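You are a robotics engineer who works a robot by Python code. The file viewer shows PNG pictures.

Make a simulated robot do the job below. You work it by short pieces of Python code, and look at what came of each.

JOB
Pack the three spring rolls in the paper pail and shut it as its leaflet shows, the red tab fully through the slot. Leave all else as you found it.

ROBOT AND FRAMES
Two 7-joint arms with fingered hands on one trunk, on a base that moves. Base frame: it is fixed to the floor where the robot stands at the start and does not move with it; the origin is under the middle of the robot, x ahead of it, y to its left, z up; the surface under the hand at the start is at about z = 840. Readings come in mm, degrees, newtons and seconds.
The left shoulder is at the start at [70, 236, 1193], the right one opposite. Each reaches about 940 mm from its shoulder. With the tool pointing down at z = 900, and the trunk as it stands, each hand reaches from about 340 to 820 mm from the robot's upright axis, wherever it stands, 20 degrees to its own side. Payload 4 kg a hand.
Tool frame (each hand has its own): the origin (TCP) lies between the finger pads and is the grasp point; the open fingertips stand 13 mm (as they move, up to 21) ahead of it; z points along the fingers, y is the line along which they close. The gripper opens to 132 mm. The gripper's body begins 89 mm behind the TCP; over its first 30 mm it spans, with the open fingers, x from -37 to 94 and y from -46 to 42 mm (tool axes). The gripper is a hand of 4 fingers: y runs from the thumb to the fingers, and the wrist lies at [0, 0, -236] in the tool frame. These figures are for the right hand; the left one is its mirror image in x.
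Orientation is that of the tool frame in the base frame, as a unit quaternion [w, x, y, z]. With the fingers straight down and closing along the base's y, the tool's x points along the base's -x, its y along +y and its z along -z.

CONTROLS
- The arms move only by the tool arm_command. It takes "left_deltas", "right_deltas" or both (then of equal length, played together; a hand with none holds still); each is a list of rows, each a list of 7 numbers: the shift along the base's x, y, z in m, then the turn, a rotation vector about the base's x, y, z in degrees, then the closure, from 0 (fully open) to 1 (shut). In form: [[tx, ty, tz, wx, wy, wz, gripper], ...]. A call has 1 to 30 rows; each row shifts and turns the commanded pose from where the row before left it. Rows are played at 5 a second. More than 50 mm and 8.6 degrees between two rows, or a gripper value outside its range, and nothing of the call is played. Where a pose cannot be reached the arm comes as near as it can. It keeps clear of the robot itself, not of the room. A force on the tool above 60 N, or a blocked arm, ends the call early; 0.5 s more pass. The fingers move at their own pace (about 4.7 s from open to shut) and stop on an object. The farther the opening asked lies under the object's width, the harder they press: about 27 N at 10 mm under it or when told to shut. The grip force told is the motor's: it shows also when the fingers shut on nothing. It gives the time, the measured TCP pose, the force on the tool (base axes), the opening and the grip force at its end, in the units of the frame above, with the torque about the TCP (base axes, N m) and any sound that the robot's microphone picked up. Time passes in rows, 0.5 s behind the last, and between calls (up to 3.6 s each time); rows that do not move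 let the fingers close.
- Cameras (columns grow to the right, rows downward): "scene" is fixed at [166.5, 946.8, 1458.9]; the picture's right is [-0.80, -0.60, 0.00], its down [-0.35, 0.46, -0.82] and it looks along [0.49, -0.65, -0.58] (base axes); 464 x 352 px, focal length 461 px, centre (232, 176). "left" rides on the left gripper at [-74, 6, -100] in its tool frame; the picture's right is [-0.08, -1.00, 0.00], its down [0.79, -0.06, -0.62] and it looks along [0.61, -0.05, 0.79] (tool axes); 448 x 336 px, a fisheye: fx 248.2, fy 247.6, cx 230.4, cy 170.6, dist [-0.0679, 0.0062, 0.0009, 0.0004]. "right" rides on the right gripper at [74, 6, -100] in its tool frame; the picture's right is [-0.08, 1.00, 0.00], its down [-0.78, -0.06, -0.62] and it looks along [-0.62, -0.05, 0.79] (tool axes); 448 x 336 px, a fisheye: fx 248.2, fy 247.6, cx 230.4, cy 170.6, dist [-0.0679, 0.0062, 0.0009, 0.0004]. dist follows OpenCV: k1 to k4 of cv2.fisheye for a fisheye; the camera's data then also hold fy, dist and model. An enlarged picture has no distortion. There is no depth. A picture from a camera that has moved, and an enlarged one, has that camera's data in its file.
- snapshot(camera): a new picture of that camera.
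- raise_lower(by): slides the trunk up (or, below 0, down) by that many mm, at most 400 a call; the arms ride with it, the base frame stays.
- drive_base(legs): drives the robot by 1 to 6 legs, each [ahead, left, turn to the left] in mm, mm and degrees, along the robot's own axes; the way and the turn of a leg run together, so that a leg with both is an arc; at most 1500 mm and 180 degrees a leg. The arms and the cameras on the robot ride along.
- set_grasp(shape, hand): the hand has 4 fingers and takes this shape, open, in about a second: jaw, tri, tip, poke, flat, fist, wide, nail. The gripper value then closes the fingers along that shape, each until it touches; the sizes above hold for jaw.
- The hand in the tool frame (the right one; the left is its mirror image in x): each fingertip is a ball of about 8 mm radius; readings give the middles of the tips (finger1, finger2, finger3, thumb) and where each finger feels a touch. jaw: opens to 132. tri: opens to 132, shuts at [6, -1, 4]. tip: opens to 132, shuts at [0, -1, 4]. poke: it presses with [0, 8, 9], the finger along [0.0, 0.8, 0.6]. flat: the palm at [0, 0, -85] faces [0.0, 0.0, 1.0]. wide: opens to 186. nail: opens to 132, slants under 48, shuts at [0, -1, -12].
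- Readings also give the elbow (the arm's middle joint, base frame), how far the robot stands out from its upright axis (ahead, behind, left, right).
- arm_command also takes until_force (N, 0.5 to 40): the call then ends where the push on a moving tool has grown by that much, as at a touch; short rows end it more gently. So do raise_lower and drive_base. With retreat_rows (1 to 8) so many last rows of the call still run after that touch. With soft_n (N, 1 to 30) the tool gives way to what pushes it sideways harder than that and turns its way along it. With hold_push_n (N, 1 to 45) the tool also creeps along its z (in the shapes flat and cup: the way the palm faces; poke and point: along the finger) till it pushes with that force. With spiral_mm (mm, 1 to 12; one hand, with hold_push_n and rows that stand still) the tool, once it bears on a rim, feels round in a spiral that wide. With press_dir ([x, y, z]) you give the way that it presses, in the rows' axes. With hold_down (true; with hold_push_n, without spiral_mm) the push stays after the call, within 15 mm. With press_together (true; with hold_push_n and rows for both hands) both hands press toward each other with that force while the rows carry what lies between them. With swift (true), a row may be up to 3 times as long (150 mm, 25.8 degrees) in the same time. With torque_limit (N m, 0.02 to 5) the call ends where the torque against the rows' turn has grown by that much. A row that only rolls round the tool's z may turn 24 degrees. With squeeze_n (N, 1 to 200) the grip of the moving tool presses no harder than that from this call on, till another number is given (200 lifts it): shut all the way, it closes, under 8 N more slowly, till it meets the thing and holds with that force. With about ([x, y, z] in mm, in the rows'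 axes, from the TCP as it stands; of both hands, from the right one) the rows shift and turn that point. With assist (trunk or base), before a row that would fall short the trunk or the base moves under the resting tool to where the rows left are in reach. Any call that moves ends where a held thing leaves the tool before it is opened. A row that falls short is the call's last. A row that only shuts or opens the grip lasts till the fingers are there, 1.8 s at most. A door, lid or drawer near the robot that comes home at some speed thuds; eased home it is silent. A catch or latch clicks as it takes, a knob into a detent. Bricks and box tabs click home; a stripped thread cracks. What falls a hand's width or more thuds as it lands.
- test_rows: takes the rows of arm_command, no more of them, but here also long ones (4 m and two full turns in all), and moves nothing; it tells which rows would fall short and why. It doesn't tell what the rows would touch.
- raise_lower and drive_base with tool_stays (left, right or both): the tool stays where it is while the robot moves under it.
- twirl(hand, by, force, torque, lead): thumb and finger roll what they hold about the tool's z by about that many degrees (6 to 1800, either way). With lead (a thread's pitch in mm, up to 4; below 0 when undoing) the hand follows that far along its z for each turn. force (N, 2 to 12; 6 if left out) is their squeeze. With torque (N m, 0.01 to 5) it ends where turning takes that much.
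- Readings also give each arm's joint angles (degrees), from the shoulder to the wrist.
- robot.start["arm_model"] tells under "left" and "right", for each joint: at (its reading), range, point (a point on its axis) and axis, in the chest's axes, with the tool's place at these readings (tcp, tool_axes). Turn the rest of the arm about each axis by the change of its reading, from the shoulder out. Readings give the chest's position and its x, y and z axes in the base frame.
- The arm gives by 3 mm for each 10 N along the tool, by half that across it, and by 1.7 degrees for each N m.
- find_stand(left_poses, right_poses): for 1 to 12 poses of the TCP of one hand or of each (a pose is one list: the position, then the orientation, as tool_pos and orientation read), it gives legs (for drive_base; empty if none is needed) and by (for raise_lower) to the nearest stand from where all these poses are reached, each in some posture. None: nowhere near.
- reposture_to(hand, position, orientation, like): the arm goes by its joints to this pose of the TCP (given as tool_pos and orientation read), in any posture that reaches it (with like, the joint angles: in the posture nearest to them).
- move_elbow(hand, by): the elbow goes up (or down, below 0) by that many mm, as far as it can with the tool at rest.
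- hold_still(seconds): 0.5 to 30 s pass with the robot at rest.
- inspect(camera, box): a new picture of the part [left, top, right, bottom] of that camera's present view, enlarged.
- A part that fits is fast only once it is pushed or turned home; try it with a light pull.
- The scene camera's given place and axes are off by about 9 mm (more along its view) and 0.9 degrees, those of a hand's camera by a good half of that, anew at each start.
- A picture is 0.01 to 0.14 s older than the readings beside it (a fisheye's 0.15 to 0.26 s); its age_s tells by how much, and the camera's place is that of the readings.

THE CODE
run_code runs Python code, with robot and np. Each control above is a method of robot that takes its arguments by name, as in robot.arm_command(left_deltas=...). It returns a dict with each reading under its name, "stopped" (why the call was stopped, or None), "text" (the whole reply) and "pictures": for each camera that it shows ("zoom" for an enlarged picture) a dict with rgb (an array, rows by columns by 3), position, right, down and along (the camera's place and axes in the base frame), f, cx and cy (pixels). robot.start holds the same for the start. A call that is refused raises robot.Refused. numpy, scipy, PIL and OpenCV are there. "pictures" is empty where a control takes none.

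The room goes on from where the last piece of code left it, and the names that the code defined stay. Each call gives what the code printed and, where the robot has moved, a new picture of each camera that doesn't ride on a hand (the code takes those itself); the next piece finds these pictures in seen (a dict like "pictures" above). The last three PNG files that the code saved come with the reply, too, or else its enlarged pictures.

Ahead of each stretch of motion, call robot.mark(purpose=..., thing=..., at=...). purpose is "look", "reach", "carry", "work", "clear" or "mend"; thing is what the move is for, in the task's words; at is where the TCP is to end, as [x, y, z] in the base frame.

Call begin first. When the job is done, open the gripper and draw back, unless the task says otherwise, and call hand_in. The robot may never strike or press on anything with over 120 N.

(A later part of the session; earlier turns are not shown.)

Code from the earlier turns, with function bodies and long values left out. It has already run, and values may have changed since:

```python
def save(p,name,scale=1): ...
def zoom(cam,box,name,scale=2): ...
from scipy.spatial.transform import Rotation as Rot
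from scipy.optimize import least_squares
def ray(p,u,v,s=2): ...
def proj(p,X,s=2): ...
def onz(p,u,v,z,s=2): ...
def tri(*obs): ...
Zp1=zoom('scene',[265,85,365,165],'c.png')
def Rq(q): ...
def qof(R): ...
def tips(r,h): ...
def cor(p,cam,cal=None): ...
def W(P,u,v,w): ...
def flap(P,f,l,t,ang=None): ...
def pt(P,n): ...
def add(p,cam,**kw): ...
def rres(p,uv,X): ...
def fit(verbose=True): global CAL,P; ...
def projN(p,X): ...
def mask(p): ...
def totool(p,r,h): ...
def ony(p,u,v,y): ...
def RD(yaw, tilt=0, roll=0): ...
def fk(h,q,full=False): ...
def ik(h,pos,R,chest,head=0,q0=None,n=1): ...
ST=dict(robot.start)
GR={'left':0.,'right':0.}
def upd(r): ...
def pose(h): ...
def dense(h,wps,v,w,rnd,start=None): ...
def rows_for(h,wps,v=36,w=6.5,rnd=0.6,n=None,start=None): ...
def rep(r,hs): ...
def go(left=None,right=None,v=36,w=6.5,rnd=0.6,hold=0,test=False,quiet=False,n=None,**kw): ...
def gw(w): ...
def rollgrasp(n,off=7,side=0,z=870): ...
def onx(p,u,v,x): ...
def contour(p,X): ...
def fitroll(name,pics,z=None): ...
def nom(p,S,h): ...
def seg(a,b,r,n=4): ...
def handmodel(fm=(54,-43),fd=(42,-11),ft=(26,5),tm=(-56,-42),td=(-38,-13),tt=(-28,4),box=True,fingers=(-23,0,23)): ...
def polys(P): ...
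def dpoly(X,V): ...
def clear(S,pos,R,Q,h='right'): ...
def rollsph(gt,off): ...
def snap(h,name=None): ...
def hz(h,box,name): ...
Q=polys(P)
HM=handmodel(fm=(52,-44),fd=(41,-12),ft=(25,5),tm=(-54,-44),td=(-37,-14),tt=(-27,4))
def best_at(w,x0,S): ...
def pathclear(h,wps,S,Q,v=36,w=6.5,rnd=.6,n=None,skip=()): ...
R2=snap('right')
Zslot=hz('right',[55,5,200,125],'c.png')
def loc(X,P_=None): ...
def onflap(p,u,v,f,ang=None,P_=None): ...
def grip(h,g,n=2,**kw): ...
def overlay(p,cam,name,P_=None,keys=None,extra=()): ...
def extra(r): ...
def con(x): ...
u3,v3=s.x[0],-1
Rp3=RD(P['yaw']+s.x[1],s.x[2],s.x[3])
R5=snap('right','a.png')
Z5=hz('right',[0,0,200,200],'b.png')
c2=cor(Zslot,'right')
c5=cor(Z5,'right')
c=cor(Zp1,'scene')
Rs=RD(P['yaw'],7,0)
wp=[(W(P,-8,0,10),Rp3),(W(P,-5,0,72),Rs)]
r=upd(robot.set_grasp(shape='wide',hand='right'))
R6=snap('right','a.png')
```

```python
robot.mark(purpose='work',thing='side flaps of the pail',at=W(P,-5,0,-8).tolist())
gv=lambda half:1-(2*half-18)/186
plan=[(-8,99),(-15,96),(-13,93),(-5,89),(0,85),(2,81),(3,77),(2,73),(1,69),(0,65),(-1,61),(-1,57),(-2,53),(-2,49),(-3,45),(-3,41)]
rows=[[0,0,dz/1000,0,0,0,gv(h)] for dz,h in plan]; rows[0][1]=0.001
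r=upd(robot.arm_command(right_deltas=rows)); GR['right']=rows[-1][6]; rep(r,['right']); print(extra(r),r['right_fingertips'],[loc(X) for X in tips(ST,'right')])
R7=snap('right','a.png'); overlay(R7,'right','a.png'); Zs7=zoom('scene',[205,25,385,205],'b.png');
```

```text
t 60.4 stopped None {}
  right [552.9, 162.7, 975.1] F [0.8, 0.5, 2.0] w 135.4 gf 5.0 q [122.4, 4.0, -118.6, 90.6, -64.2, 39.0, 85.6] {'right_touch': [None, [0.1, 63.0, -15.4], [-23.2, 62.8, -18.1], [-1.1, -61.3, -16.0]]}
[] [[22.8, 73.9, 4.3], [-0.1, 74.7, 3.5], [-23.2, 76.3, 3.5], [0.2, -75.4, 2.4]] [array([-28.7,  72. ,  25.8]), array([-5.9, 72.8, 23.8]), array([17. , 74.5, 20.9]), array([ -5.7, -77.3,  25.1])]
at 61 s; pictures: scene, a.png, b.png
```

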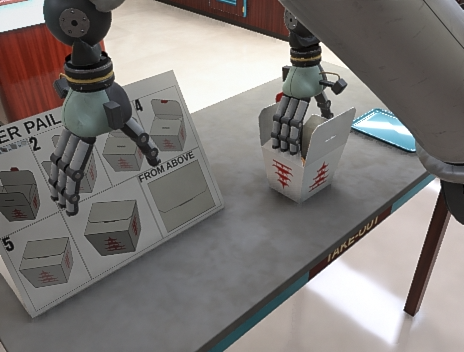

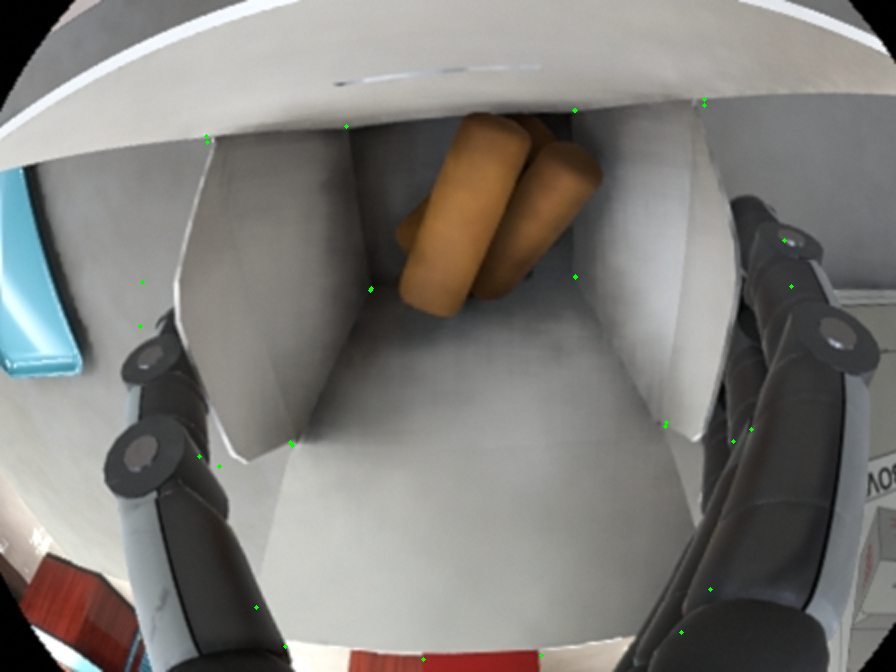

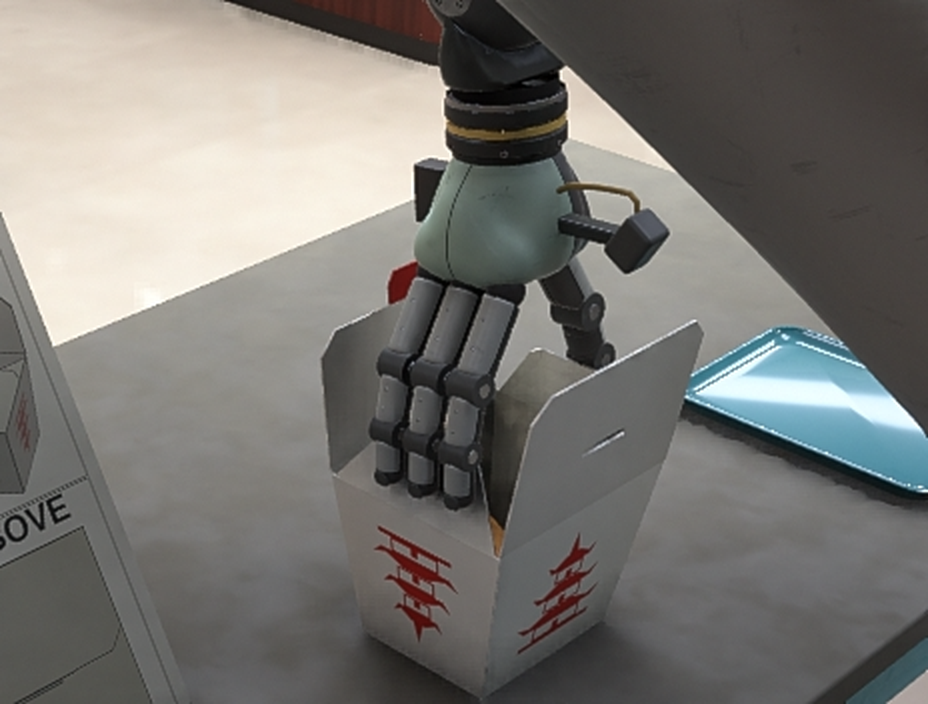

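```python
r=upd(robot.hold_still(seconds=1)); rep(r,['right'])
plan=[(5,70),(4,65),(2,60),(0,55),(-2,50),(-3,46),(-4,42)]
rows=[[0,0,dz/1000,0,0,0,gv(h)] for dz,h in plan]; rows[0][1]=0.001
r=upd(robot.arm_command(right_deltas=rows,squeeze_n=14)); GR['right']=rows[-1][6]; rep(r,['right']); print(extra(r),r['right_fingertips'],[loc(X) for X in tips(ST,'right')])
R7=snap('right','a.png'); overlay(R7,'right','a.png'); Zs7=zoom('scene',[205,25,385,205],'b.png');
```

```text
t 62.3 stopped None {}
  right [552.6, 164.1, 973.0] F [0.8, -0.1, 0.1] w 125.6 gf 4.9 q [122.4, 4.0, -118.6, 90.7, -64.2, 38.9, 85.6] {'right_mean force': [-0.09, 0.3, 0.05], 'right_touch': [[23.4, 59.5, 10.2], None, [-23.3, 61.3, 9.4], [-0.2, -62.9, 7.4]]}
t 64.7 stopped None {}
  right [553.7, 164.7, 977.8] F [0.4, 0.2, 2.4] w 101.4 gf 4.6 q [122.4, 3.9, -118.4, 90.3, -64.6, 39.0, 85.4] {'right_touch': [None, None, [-23.0, 52.0, 10.2], [-0.7, -52.0, 10.1]]}
[] [[23.1, 55.9, 5.5], [0.4, 56.1, 5.7], [-23.9, 57.1, 5.5], [0.8, -57.7, 3.8]] [array([-28.7,  56.1,  27.4]), array([-6.2, 56.4, 24.4]), array([17.9, 57.4, 21.6]), array([ -6.1, -57.4,  26.5])]
at 66 s; pictures: scene, a.png, b.png
```

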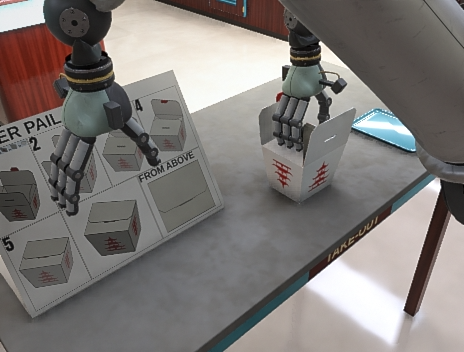

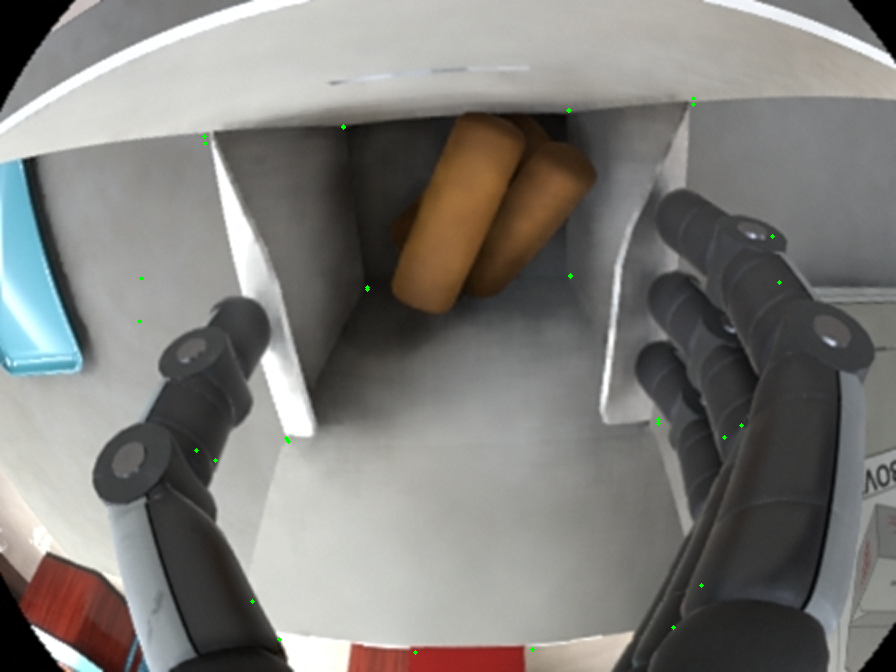

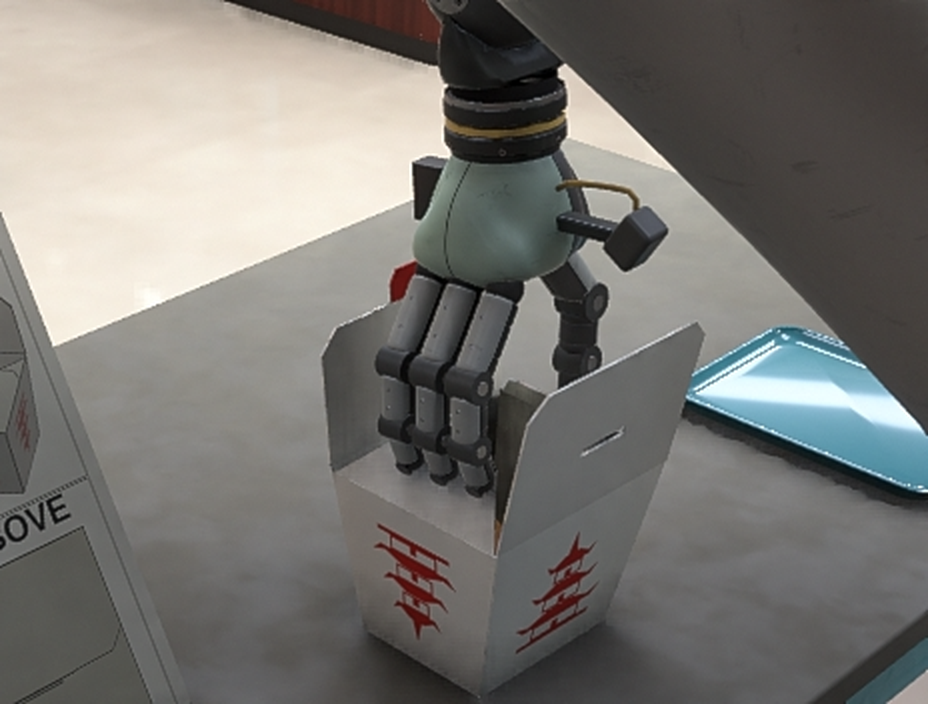

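```python
g=GR['right']
rows=[[0,0,dz/1000,0,0,0,g] for dz in (0,-1,-2,-3,-4,-4,-4)]
r=upd(robot.arm_command(right_deltas=rows,until_force=12)); rep(r,['right']); T=[loc(X) for X in tips(ST,'right')]; print(extra(r),T)
if r['stopped'] is None and abs(T[3][1])<48:
    rows=[[0,0,dz/1000,0,0,0,g] for dz in (-4,-4,-4,-3,-2,0,0)]
    r=upd(robot.arm_command(right_deltas=rows,until_force=12)); rep(r,['right']); print(extra(r),[loc(X) for X in tips(ST,'right')])
R8=snap('right','a.png'); overlay(R8,'right','a.png',keys=['wN','wF','fN','fF']); Zs8=zoom('scene',[205,25,385,205],'b.png');
```

```text
t 69.7 stopped None {}
  right [552.0, 165.8, 957.3] F [0.3, 0.8, 1.5] w 63.3 gf 0.3 q [120.4, 3.9, -118.6, 90.9, -63.8, 36.8, 86.2] {'right_touch': [None, None, [-28.4, 40.8, 14.5], [-5.1, -47.1, 13.9]]}
[] [array([-30.4,  40.9,   7.8]), array([-7.4, 41.4,  4.5]), array([14.6, 41. ,  2.1]), array([ -7.1, -40.3,   7.1])]
t 71.2 stopped None {}
  right [552.0, 163.7, 941.6] F [-0.7, 0.1, 1.4] w 63.7 gf 0.6 q [118.5, 3.8, -119.2, 90.7, -63.1, 35.0, 86.2] {'right_mean force': [-0.73, 0.1, 1.01], 'right_touch': [None, None, [-28.1, 40.1, 15.4], [-6.6, -46.3, 14.0]]}
[] [array([-30. ,  38.8,  -7.9]), array([ -6.9,  39.4, -11.2]), array([ 15.1,  38.9, -13.6]), array([ -6.8, -42.3,  -8.6])]
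at 71 s; pictures: scene, a.png, b.png
```

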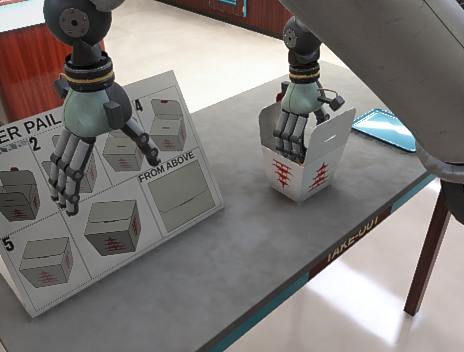

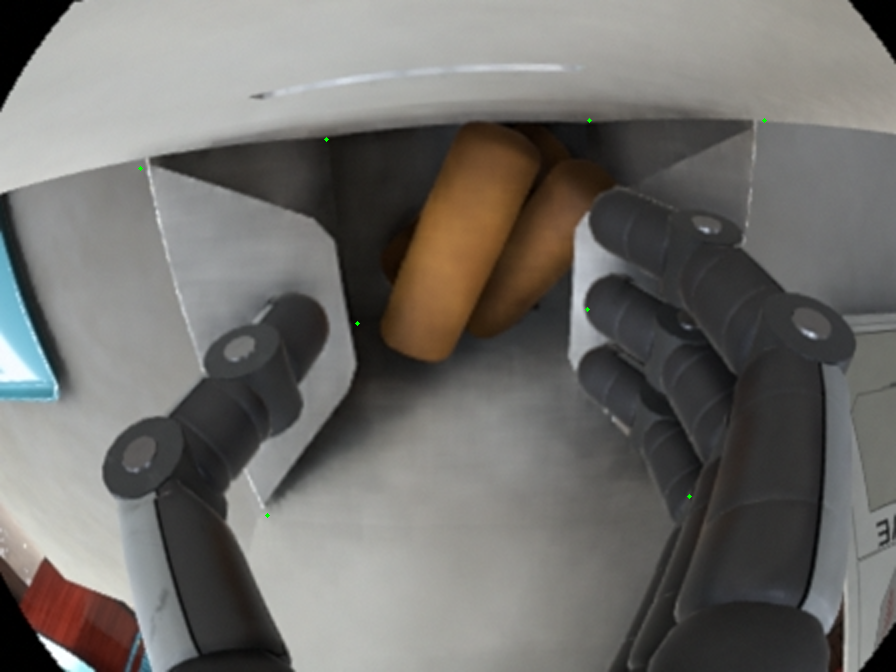

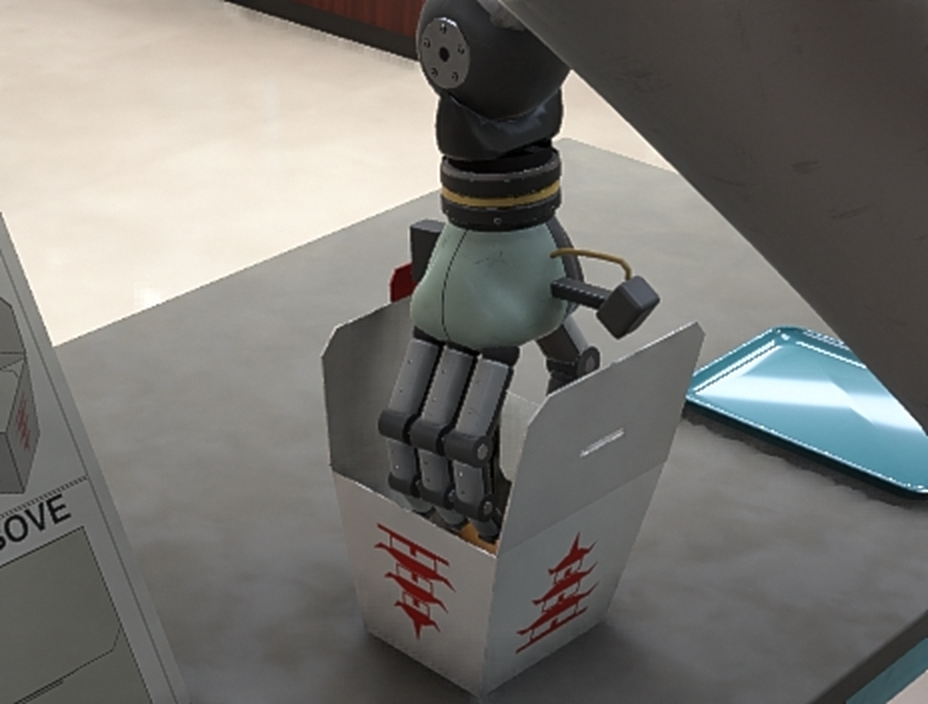

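```python
def flapang(obs,f,P_=None,a0=0):
    # obs: (pic,(u,v),l,t)
    P_=P_ or P
    s=least_squares(lambda x:np.concatenate([rres(p,uv,flap(P_,f,l,t,x[0])) for p,uv,l,t in obs]),[a0]); return round(float(s.x[0]),1),np.abs(s.fun).max().round(1)
c=cor(R8,'right')
print('R',flapang([(c,(336,243),45.5,-21),(c,(356,365),45.5,21)],'R',a0=-30),'L',flapang([(c,(574,228),45.5,-21),(c,(568,362),45.5,21)],'L',a0=-30))
def RP(y,z):
    # orientation from tool y and z given in pail axes
    z=np.array(z,float);z/=np.linalg.norm(z);y=np.array(y,float);y-=z*(y@z);y/=np.linalg.norm(y)
    return Rot.from_euler('z',P['yaw'],degrees=True)*Rot.from_matrix(np.array([np.cross(y,z),y,z]).T)
def pinchR(el,aF=98,s=1):
    a=np.radians(aF); l=np.array([-np.cos(a),0,np.sin(a)]); n=np.array([np.sin(a),0,np.cos(a)]); e=np.radians(el)
    return RP(s*n,-np.cos(e)*np.array([0,1,0])-np.sin(e)*l)
ch=ST['chest position']; hd=ST['robot x, y, heading'][2]
def longrow(h,pos,R,g=0,start=None):
    p,R0_=start or pose(h); return [*map(float,(np.array(pos)-p)/1000),*map(float,np.degrees((R*R0_.inv()).as_rotvec())),g]
for s_ in (1,-1):
  for el in (10,25,45):
    X=flap(P,'F',52,52); R=pinchR(el,s=s_)
    print(s_,el,ik('left',X,R,ch,hd,ST['left_joint angles']),ik('left',X,R,ch,hd,n=6))
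    print('    ',robot.test_rows(left_deltas=[longrow('left',X,R)])['text'].split('\nleft fingertips')[0])
```

```text
R (-40.4, np.float64(2.3)) L (-33.4, np.float64(2.1))
1 10 (array([ -66. ,  147. ,   16.8,   93. ,   55.7,   34.8, -160.2]), np.float64(14.9), np.float64(0.0)) (array([ 50.9,  44.2, -45.8,  87.4, -57. ,  40. , 139. ]), np.float64(0.0), np.float64(27.0))
     left hand would fall short: row 1 (row 1: joint 1, 2 at its end (1 is at the shoulder); short by 15.0 mm and 4.0 degrees; another posture of the arm reaches the last pose; with assist the robot looks for a place from which the rows are in reach)
1 25 (array([ -62.9,  144.3,   26.8,   93.1,   31.5,   44.1, -167.2]), np.float64(0.0), np.float64(2.7)) (array([ 66.9,  46. , -60.6,  88.9, -60. ,  35.8, 144. ]), np.float64(0.0), np.float64(24.0))
     every row is in reach
1 45 (array([ -54.9,  147. ,   32.8,   96.2,    3.6,   45.1, -172. ]), np.float64(13.3), np.float64(0.0)) (array([ 90.9,  41.6, -84.8,  88.3, -63.1,  34.4, 150.6]), np.float64(0.0), np.float64(20.9))
     left hand would fall short: row 1 (row 1: joint 2, 7 at its end (1 is at the shoulder); short by 23.0 mm and 6.0 degrees; another posture of the arm reaches the last pose; with assist the robot looks for a place from which the rows are in reach)
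-1 10 (array([-66. , 147. ,  16.8,  93. ,  55.7,  34.8,  19.9]), np.float64(14.9), np.float64(0.0)) (array([ 72.7,  53.2, -86. ,  92.2, -18.8,  48.5, -20.2]), np.float64(0.0), np.float64(51.8))
     left hand would fall short: row 1 (row 1: joint 1, 2 at its end (1 is at the shoulder); short by 48.0 mm and 14.0 degrees; another posture of the arm reaches the last pose; with assist the robot looks for a place from which the rows are in reach)
-1 25 (array([-65.1, 140.5,  33.8,  93.8,  22. ,  45.5,   7.7]), np.float64(0.0), np.float64(0.9)) (array([ 68.3,  46.7, -63.1,  89.2, -57.9,  36.7, -34.9]), np.float64(0.0), np.float64(26.1))
     every row is in reach
-1 45 (array([-60.6, 143.6,  46.3,  94.3, -15.7,  46. ,  -4.6]), np.float64(0.0), np.float64(3.4)) (array([ 93.7,  41.9, -89.5,  89.1, -59.3,  36. , -27.5]), np.float64(0.0), np.float64(24.7))
     every row is in reach
at 71 s; pictures: scene
```

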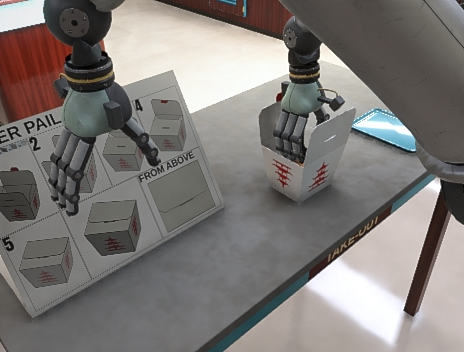

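```python
RL=pinchR(25); XL=flap(P,'F',50,52); zL=RL.apply([0,0,1]); preL=XL-zL*65
Rn=RD(P['yaw'],0,-15)
wr=[(W(P,-7,0,60),RD(P['yaw'],7,0)),(W(P,-15,-2,128),RD(P['yaw'],4,-3)),(W(P,-60,-5,130),RD(P['yaw'],1,-10)),(W(P,-90,-6,122),Rn)]
wl=[(preL-zL*60,RL,gw(34)),(preL,RL)]
n=20
HW=handmodel(fm=(58,-45),fd=(53,-14),ft=(41,5),tm=(-58,-45),td=(-50,-15),tt=(-41,4))
print(pathclear('right',wr,HW,Q,n=n,skip=('fL','fR')))
t=go(left=wl,right=wr,n=n,test=True)
```

```text
[('tab', 9), ('tab', 9), ('tab', 12), ('tab', 15), ('tab', 19), ('fN', 21), ('fN', 22), ('fN', 23), ('fN', 24), ('fN', 24), ('fN', 25), ('fN', 26), ('fN', 26), ('fN', 27), ('fN', 27), ('fN', 28), ('fN', 28), ('fN', 28), ('fN', 28), ('fN', 29), ('fN', 29), ('fN', 30), ('fN', 30), ('fN', 31), ('fN', 31), ('fN', 31), ('fN', 30), ('fN', 30), ('fN', 29), ('fN', 28), ('fN', 26), ('fN', 22), ('fN', 18), ('fN', 14), ('fN', 12), ('fN', 11), ('fN', 10), ('fN', 11), ('fN', 12), ('fN', 14)]
20 rows: every row is in reach
left fingertips at the last pose, as now bent (base frame): [[716.0, 232.0, 1035.0], [715.0, 242.0, 1014.0], [714.0, 252.0, 994.0], [570.0, 270.0, 1035.0]]
right fingertips at the last pose, as now bent (base frame): [[455.0, 219.0, 1075.0], [477.0, 215.0, 1075.0], [500.0, 211.0, 1075.0], [462.0, 138.0, 1056.0]]
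at 71 s; pictures: scene
```

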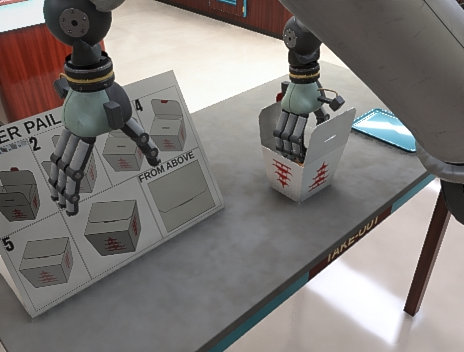

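```python
la=np.array([648.5,325.4,842]); lb=np.array([731.6,735.6,842]); lt=np.array([792.9,296.1,1104.9])
LEAF={'leaf':np.array([la,lb,lb+lt-la,lt])}
U=W(P,1,0,0)-W(P,0,0,0); V=W(P,0,1,0)-W(P,0,0,0); Z=np.array([0,0,1.])
wl=[(preL-zL*60-U*18,RL,gw(34)),(preL,RL)]
HO=handmodel(fm=(58,-50),fd=(68,-20),ft=(74,5),tm=(-58,-50),td=(-69,-19),tt=(-76,4))
pc=pathclear('left',wl,HO,LEAF,n=n); print(min(c for _,c in pc))
t=go(left=wl,right=wr,n=n,test=True)
if 'every row' in t['text'] and min(c for _,c in pc)>15:
    robot.mark(purpose='reach',thing='slot flap and tab flap of the pail',at=W(P,-90,-6,92).tolist())
    r=go(left=wl,right=wr,n=n); print(preL,extra(r))
    r=upd(robot.set_grasp(shape='poke',hand='right')); GR['right']=0.; print(r['right_fingertips'],[loc(X) for X in tips(ST,'right')])
    L9=snap('left'); overlay(L9,'left','a.png'); R9=snap('right'); overlay(R9,'right','b.png'); Zs9=zoom('scene',[205,25,405,205],'c.png'); S9=dict(ST)
```

```text
14
20 rows: every row is in reach
left fingertips at the last pose, as now bent (base frame): [[717.0, 231.0, 1035.0], [716.0, 241.0, 1014.0], [715.0, 251.0, 994.0], [570.0, 270.0, 1035.0]]
right fingertips at the last pose, as now bent (base frame): [[455.0, 219.0, 1075.0], [477.0, 215.0, 1075.0], [500.0, 211.0, 1075.0], [462.0, 138.0, 1056.0]]
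at 71 s; pictures: scene
```

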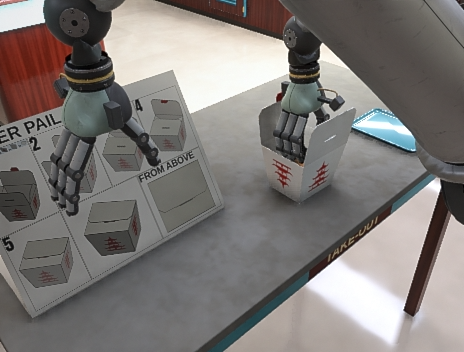

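```python
robot.mark(purpose='reach',thing='slot flap and tab flap of the pail',at=W(P,-90,-6,92).tolist())
r=go(left=wl,right=wr,n=n); print(preL,extra(r))
r=upd(robot.set_grasp(shape='poke',hand='right')); GR['right']=0.; print(r['right_fingertips'],[loc(X) for X in tips(ST,'right')]); rep(r,['left','right'])
L9=snap('left'); overlay(L9,'left','a.png'); R9=snap('right'); overlay(R9,'right','b.png'); Zs9=zoom('scene',[205,25,405,205],'c.png'); S9=dict(ST)
```

```text
t 72.8 stopped stopped in row 6 (right hand): the held thing left the tool; the commanded pose is now the measured one {}
  left [650.3, 517.5, 1061.4] F [-1.0, -0.6, 0.4] w 105.4 gf 4.5 q [-19.7, 129.7, 17.0, 102.9, -50.9, 41.6, -155.9] {}
  right [552.6, 164.2, 992.3] F [-0.5, -0.4, 0.8] w 64.9 gf 0.0 q [124.1, 4.1, -118.0, 90.3, -65.0, 40.5, 85.2] {}
[ 647.   259.5 1024.4] ['stopped in row 6 (right hand): the held thing left the tool; the commanded pose is now the measured one']
[[23.6, 9.9, -30.3], [-0.1, 11.4, -30.2], [-23.6, 8.9, -29.9], [0.0, -0.2, 3.5]] [array([-26.2,   9.3,  77.6]), array([-2.7, 10.9, 74.7]), array([20.6,  8.5, 71.6]), array([-6.8, -0.6, 41.2])]
t 74.4 stopped None {}
  left [650.1, 517.9, 1061.3] F [0.4, -0.3, 0.5] w 88.6 gf 10.8 q [-19.7, 129.6, 17.0, 102.9, -51.0, 41.6, -155.9] {}
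  right [552.2, 164.3, 992.4] F [-0.4, -0.7, 0.2] w 0.0 gf 0.1 q [124.1, 4.2, -117.9, 90.4, -65.0, 40.5, 85.3] {}
at 75 s; pictures: scene, a.png, b.png, c.png
```

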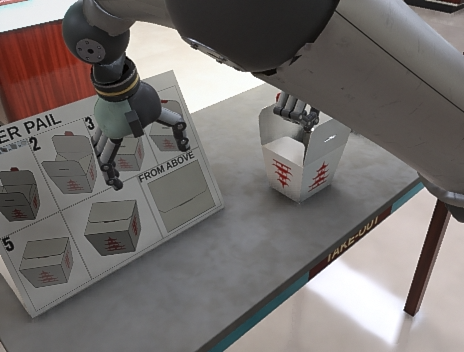

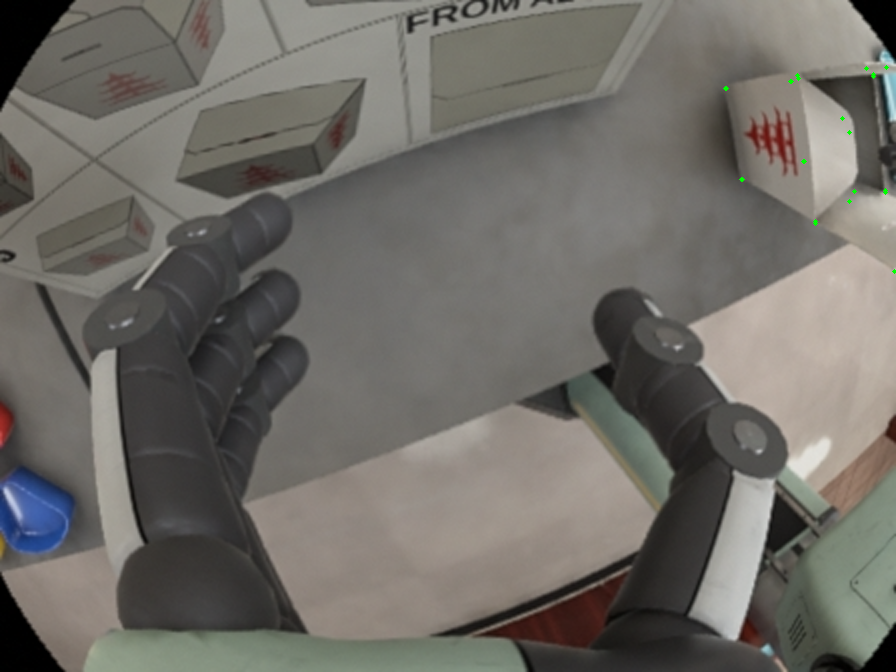

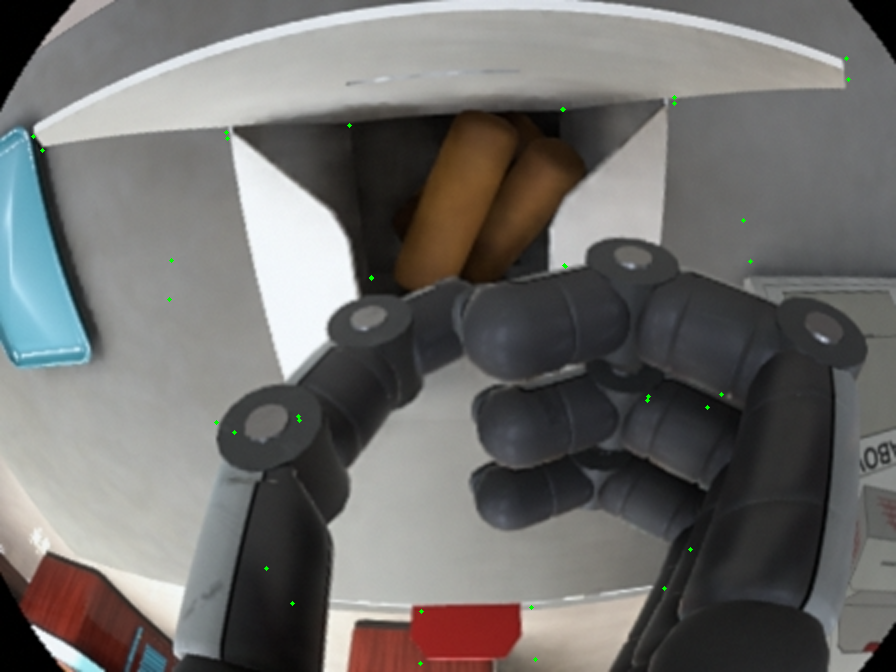

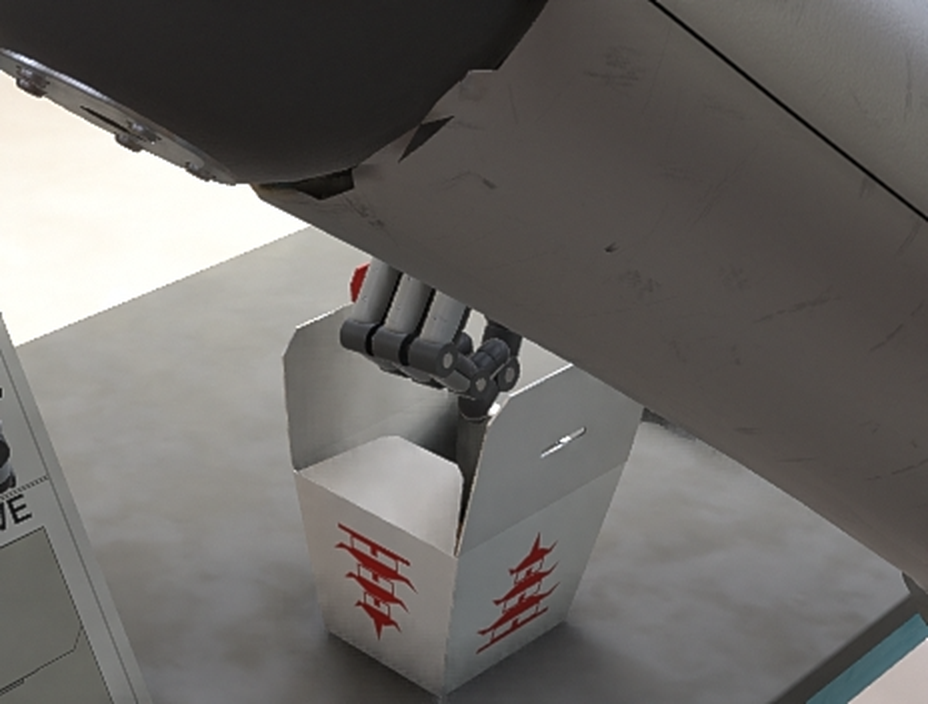

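```python
def fitpose(obs,keys,P_=None):
    # obs: (pic,(u,v),fn(P)->X)
    P_=dict(P_ or P)
    def f(x):
        P_.update(zip(keys,x)); return np.concatenate([rres(p,uv,pt(P_,fn) if isinstance(fn,str) else fn(P_)) for p,uv,fn in obs])
    s=least_squares(f,[P_.get(k,0) for k in keys],loss='soft_l1'); P_.update(zip(keys,map(float,s.x)))
    print({k:round(P_[k],1) for k in keys},np.linalg.norm(s.fun.reshape(-1,3),axis=1)); return P_
c=cor(R9,'right'); cs=cor(Zs9,'scene')
P1=fitpose([(c,(348,240),'side_NR'),(c,(550,226),'side_NL'),(cs,(399,436),'side_FL'),(cs,(449,462),'side_NL'),(c,(230,127),'r_NR'),(c,(668,100),'r_NL'),(cs,(457,554),'r_NL'),(cs,(293,470),'r_FL'),(cs,(442,698),'b_NL'),(cs,(565,624),'b_NR'),(c,(412,606),'troot_R'),(c,(520,603),'troot_L'),(c,(845,62),'top_NL'),(c,(36,130),'top_NR'),(cs,(298,326),'top_FL'),(cs,(514,393),'top_NL')],['cx','cy','yaw','aL','aR','aN','aF'],dict(P,aL=20,aR=20))
c8=cor(R8,'right')
P8=fitpose([(c8,(336,243),'side_NR'),(c8,(356,365),'side_FR'),(c8,(574,228),'side_NL'),(c8,(568,362),'side_FL'),(c8,(146,158),'r_NR'),(c8,(757,120),'r_NL'),(c8,(265,511),'r_FR')],['cx','cy','z0','yaw','aL','aR'],dict(P,aL=-30,aR=-30))
```

```text
{'cx': 558.3, 'cy': 161.6, 'yaw': -11.9, 'aL': 27.5, 'aR': 22.7, 'aN': 98.9, 'aF': 97.7} [0.5 2.8 1.7 4.5 2.5 1.2 2.1 1.2 0.6 3.  1.3 1.4 0.4 1.2 0.9 1.2]
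{'cx': 557.7, 'cy': 163.0, 'z0': 839.8, 'yaw': -11.5, 'aL': -32.6, 'aR': -37.0} [1.  0.8 0.8 0.6 0.3 0.5 2.2]
at 75 s; pictures: none, as the robot has not moved
```

```python
PA=dict(P); P.update(cx=558.2,cy=162.0,yaw=-11.6,aL=25,aR=23,aN=98.9,aF=97.8); Q=polys(P)
U=W(P,1,0,0)-W(P,0,0,0); V=W(P,0,1,0)-W(P,0,0,0)
t9=totool(cor(R9,'right'),S9,'right'); print(onx(t9,823,326,34),onx(t9,632,257,33.5),onx(t9,266,423,11),onx(t9,368,317,10.5))
HP=handmodel(fm=(56,-47),fd=(32,-24),ft=(10,-30),tm=(-35,-42),td=(-16,-13),tt=(0,3.5))
RL=pinchR(25); XL=flap(P,'F',48,49); zL=RL.apply([0,0,1]); preL=XL-zL*60
Rn=RD(P['yaw'],0,-15)
wr=[(W(P,-12,-2,120),RD(P['yaw'],4,-5)),(W(P,-60,-5,124),RD(P['yaw'],1,-12)),(W(P,-94,-6,118),Rn),(W(P,-92,-6,86),Rn)]
wl=[(preL-zL*60-U*18,RL,gw(34)),(preL,RL)]
GR['left']=gw(85); n=18
print(pathclear('right',wr,HP,Q,n=n))
t=go(left=wl,right=wr,n=n,test=True)
if 'every row' in t['text']:
    r=go(left=wl,right=wr,n=n,hold=1); print(preL,extra(r),loc(tips(ST,'right')[3]))
    L10=snap('left'); overlay(L10,'left','a.png'); R10=snap('right'); overlay(R10,'right','b.png'); S10=dict(ST)
```

```text
[ 34.   54.8 -50.5] [ 33.5  30.1 -30.2] [ 11.  -31.9 -39.5] [ 10.5 -17.6  -8.9]
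[('fL', 28), ('fL', 30), ('fN', 32), ('fN', 32), ('fN', 33), ('fN', 33), ('fN', 34), ('fN', 35), ('fN', 37), ('fN', 40), ('fN', 42), ('fN', 45), ('fN', 47), ('fN', 49), ('fN', 47), ('fN', 45), ('fN', 42), ('fN', 39), ('fN', 34), ('fN', 30), ('fN', 26), ('fN', 22), ('fN', 19), ('fN', 17), ('fN', 15), ('fN', 15), ('fN', 14), ('fN', 14), ('fN', 13), ('fN', 12), ('fN', 11), ('fN', 12), ('fN', 11), ('fN', 10), ('fN', 9), ('fN', 9)]
18 rows: every row is in reach
left fingertips at the last pose, as now bent (base frame): [[700.0, 223.0, 1033.0], [699.0, 233.0, 1012.0], [698.0, 243.0, 991.0], [586.0, 257.0, 1028.0]]
right fingertips at the last pose, as now bent (base frame): [[446.0, 182.0, 1068.0], [469.0, 179.0, 1068.0], [491.0, 173.0, 1068.0], [468.0, 176.0, 1029.0]]
t 79.6 stopped None {}
  left [645.5, 249.9, 1021.5] F [0.6, -0.2, -0.4] w 34.6 gf 0.0 q [-59.9, 137.6, 28.4, 92.5, 26.3, 51.9, -169.6] {}
  right [468.6, 175.8, 1035.4] F [-0.5, 0.3, -1.4] w 0.0 gf 0.1 q [126.4, 25.6, -103.9, 121.5, -58.1, 25.9, 104.4] {}
[ 645.6  249.6 1020.4] [] [-90.8  -3.1  85.5]
at 80 s; pictures: scene, a.png, b.png
```

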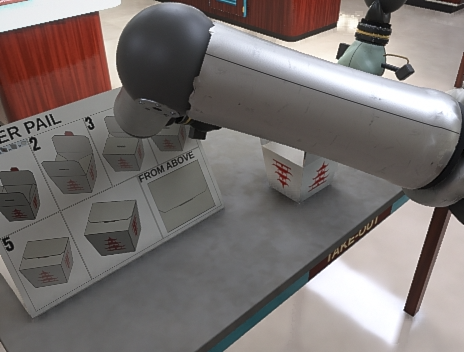

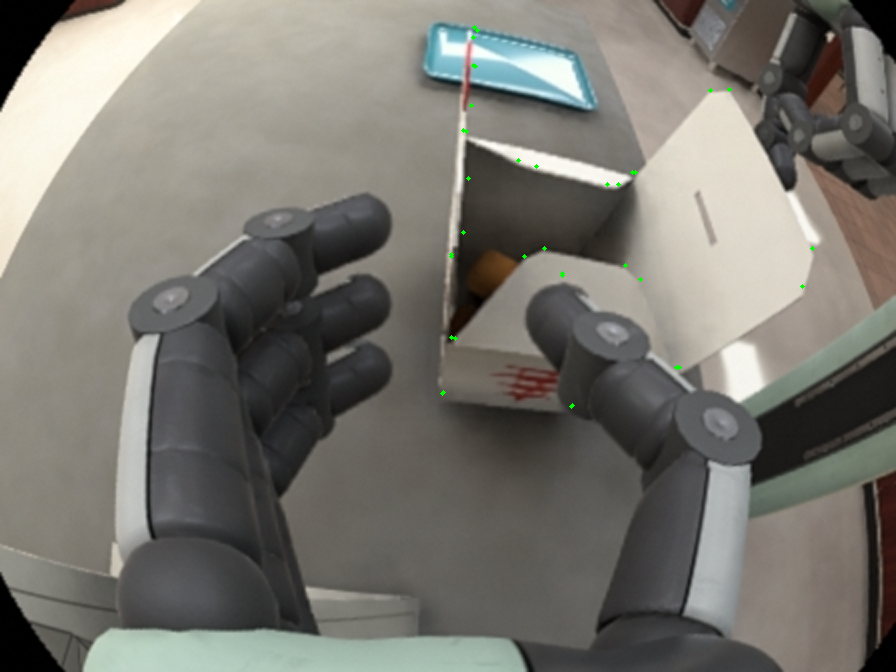

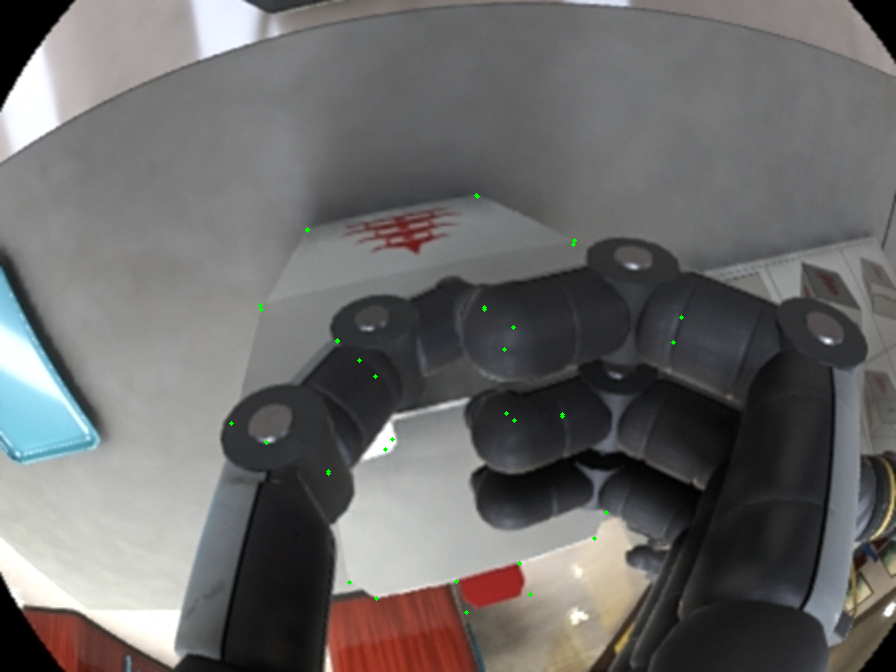

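```python
ZL10=hz('left',[200,0,440,215],'c.png')
robot.mark(purpose='reach',thing='tab flap of the pail',at=XL.tolist())
XLp=XL+RL.apply([0,1.5,0])
r=go(left=[(XLp,RL,gw(14))],v=14)
if r['stopped'] is None:
    r=grip('left',1.0,2,squeeze_n=8); print(r['left_fingertips'])
L11=snap('left'); overlay(L11,'left','a.png'); S11=dict(ST)
```

```text
t 81.3 stopped None {}
  left [630.1, 196.2, 995.9] F [0.1, 0.3, 0.3] w 16.0 gf 0.0 q [-63.6, 143.4, 30.3, 94.0, 26.7, 44.5, -170.3] {}
t 82.7 stopped None {}
  left [630.2, 196.3, 995.8] F [0.8, -0.5, -0.4] w 0.0 gf 8.2 q [-63.6, 143.4, 30.2, 94.0, 26.7, 44.5, -170.3] {'left_mean force': [0.18, 0.0, -0.08], 'left_touch': [[-22.8, -0.1, 5.0], [-0.1, -0.2, 4.4], [23.1, 0.8, 4.9], [0.1, -1.1, 2.8]]}
[[-22.7, 7.1, 5.2], [-0.1, 7.0, 6.0], [23.1, 6.8, 5.4], [-0.5, -7.9, 3.0]]
at 83 s; pictures: scene, c.png, a.png
```

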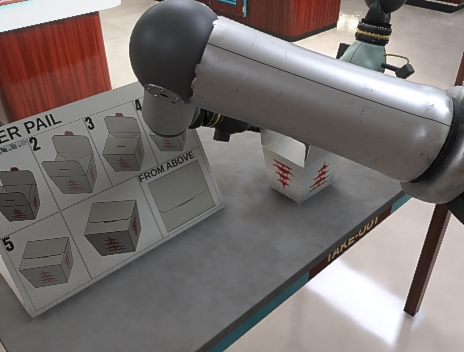

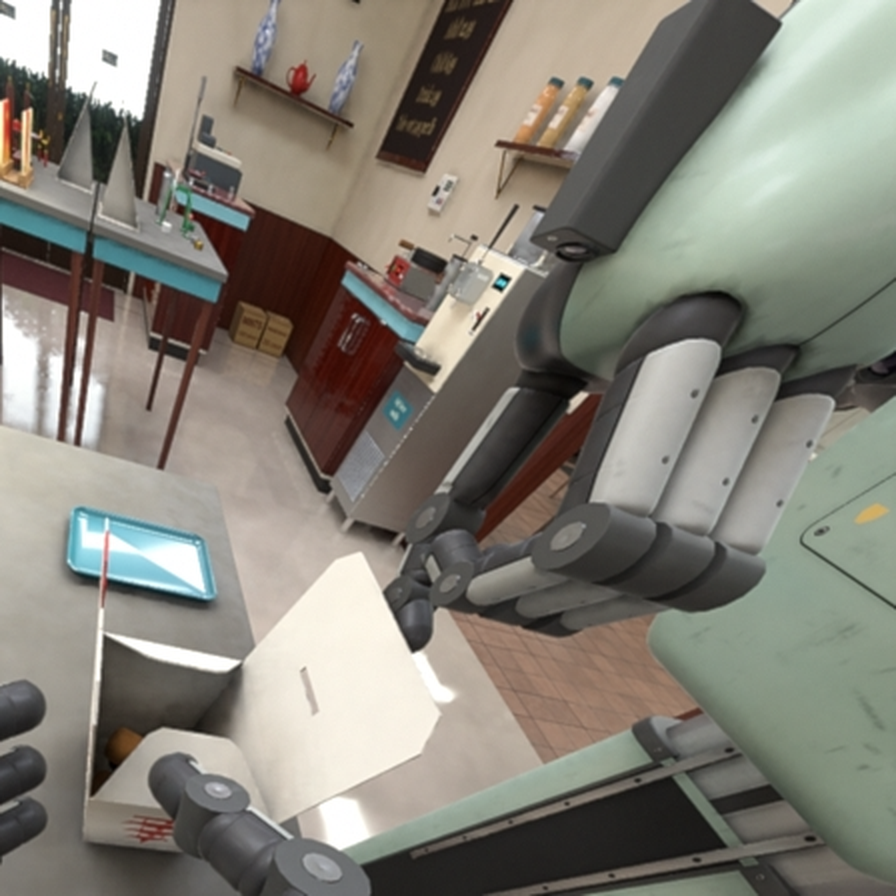

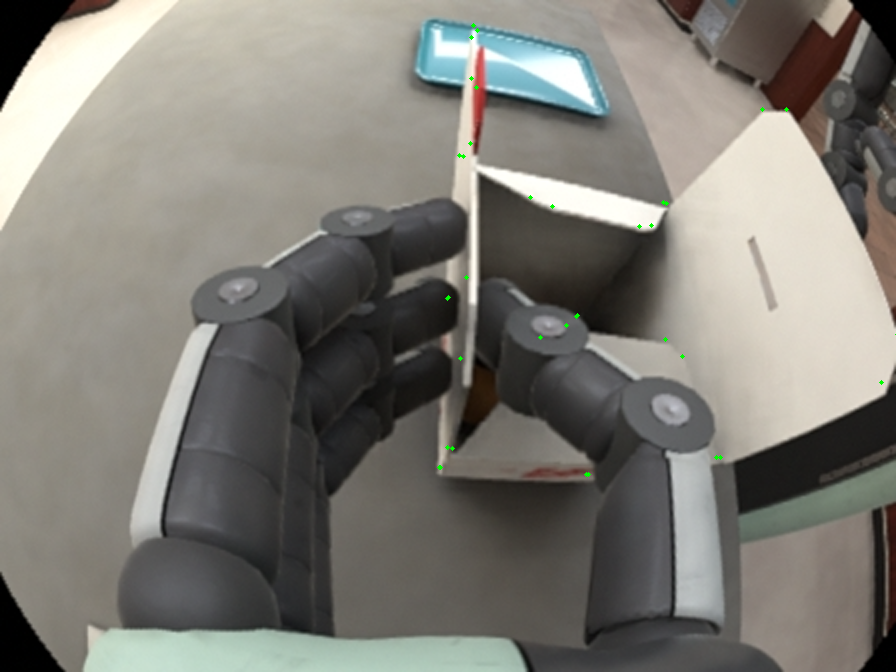

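```python
TT=np.array([0,-0.2,3.5])
def tcp_for(X,R): return np.array(X)-R.apply(TT)
def arcN(a,r_,v=-7): return W(P,-58+r_*np.cos(np.radians(a)),v,r_*np.sin(np.radians(a)))
wp=[(tcp_for(arcN(a,r_),Rn),Rn) for a,r_ in [(106,84),(95,82),(82,80),(68,79),(54,78),(40,77),(28,76),(18,75)]]
def handclear(wps,S,SL,n=None,v=36,w=6.5):
    pl,Rl=pose('left'); XLs=pl+Rl.apply(SL[:,:3]*[-1,1,1]); p,R=pose('right'); out=[]
    for row in rows_for('right',wps,v,w,.6,n):
        p=p+np.array(row[:3])*1000; R=Rot.from_rotvec(np.radians(row[3:6]))*R; X=p+R.apply(S[:,:3])
        out.append(round((np.linalg.norm(X[:,None]-XLs[None],axis=-1)-S[:,3:4]-SL[None,:,3]).min()))
    return out
HP=handmodel(fm=(56,-50),fd=(31,-29),ft=(10,-30),tm=(-34,-40),td=(-18,-9),tt=(0,3.5))
HS=handmodel(fm=(45,-42),fd=(26,-9),ft=(7,5),tm=(-42,-42),td=(-22,-13),tt=(-8,3))
print(pathclear('right',wp,HP,Q,v=12,skip=('fN','fL','fR'))[-6:],handclear(wp,HP,HS,v=12))
robot.mark(purpose='work',thing='slot flap of the pail',at=tcp_for(arcN(8,75),Rn).tolist())
r=go(right=wp,v=12)
if r['stopped'] is None:
    r=upd(robot.arm_command(right_deltas=[[0,0,-0.003,0,0,0,0]]*9,until_force=3)); rep(r,['left','right']); print(extra(r),loc(tips(ST,'right')[3]))
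L12=snap('left'); overlay(L12,'left','a.png',dict(P,aN=0)); R12=snap('right'); overlay(R12,'right','b.png',dict(P,aN=0)); S12=dict(ST); zoom('scene',[245,115,365,205],'c.png');
```

```text
[('fF', 30), ('fF', 26), ('fF', 24), ('fF', 22), ('fF', 20), ('fF', 19)] [101, 95, 88, 80, 73, 67, 60, 53, 45, 37, 30, 24, 22]
t 85.6 stopped None {}
  right [569.1, 152.5, 972.8] F [0.3, -0.5, 0.3] w 0.0 gf 0.1 q [117.8, 20.7, -113.0, 102.2, -55.7, 24.4, 87.4] {'right_touch': [None, None, None, [-6.4, 2.9, 14.6]]}
t 87.2 stopped stopped in row 5 (right hand): the force on the tool changed by as much as was asked; the commanded pose now lies on the row's line, as far along as the tool got {}
  left [630.4, 196.4, 995.7] F [0.7, 0.2, 0.1] w 0.0 gf 8.0 q [-63.5, 143.3, 30.2, 94.1, 26.7, 44.5, -170.3] {'left_touch': [[-23.1, -0.3, 5.2], [-0.3, 0.7, 5.0], [23.1, 0.8, 4.6], [0.1, -1.6, 3.4]]}
  right [569.3, 152.2, 962.1] F [-1.3, -0.4, 1.3] w 0.0 gf 0.0 q [117.5, 20.3, -114.3, 102.4, -54.2, 23.6, 87.7] {'right_touch': [None, None, None, [-2.0, 3.3, 15.4]]}
["stopped in row 5 (right hand): the force on the tool changed by as much as was asked; the commanded pose now lies on the row's line, as far along as the tool got"] [12.9 -6.4 10.7]
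at 87 s; pictures: scene, a.png, b.png, c.png
```

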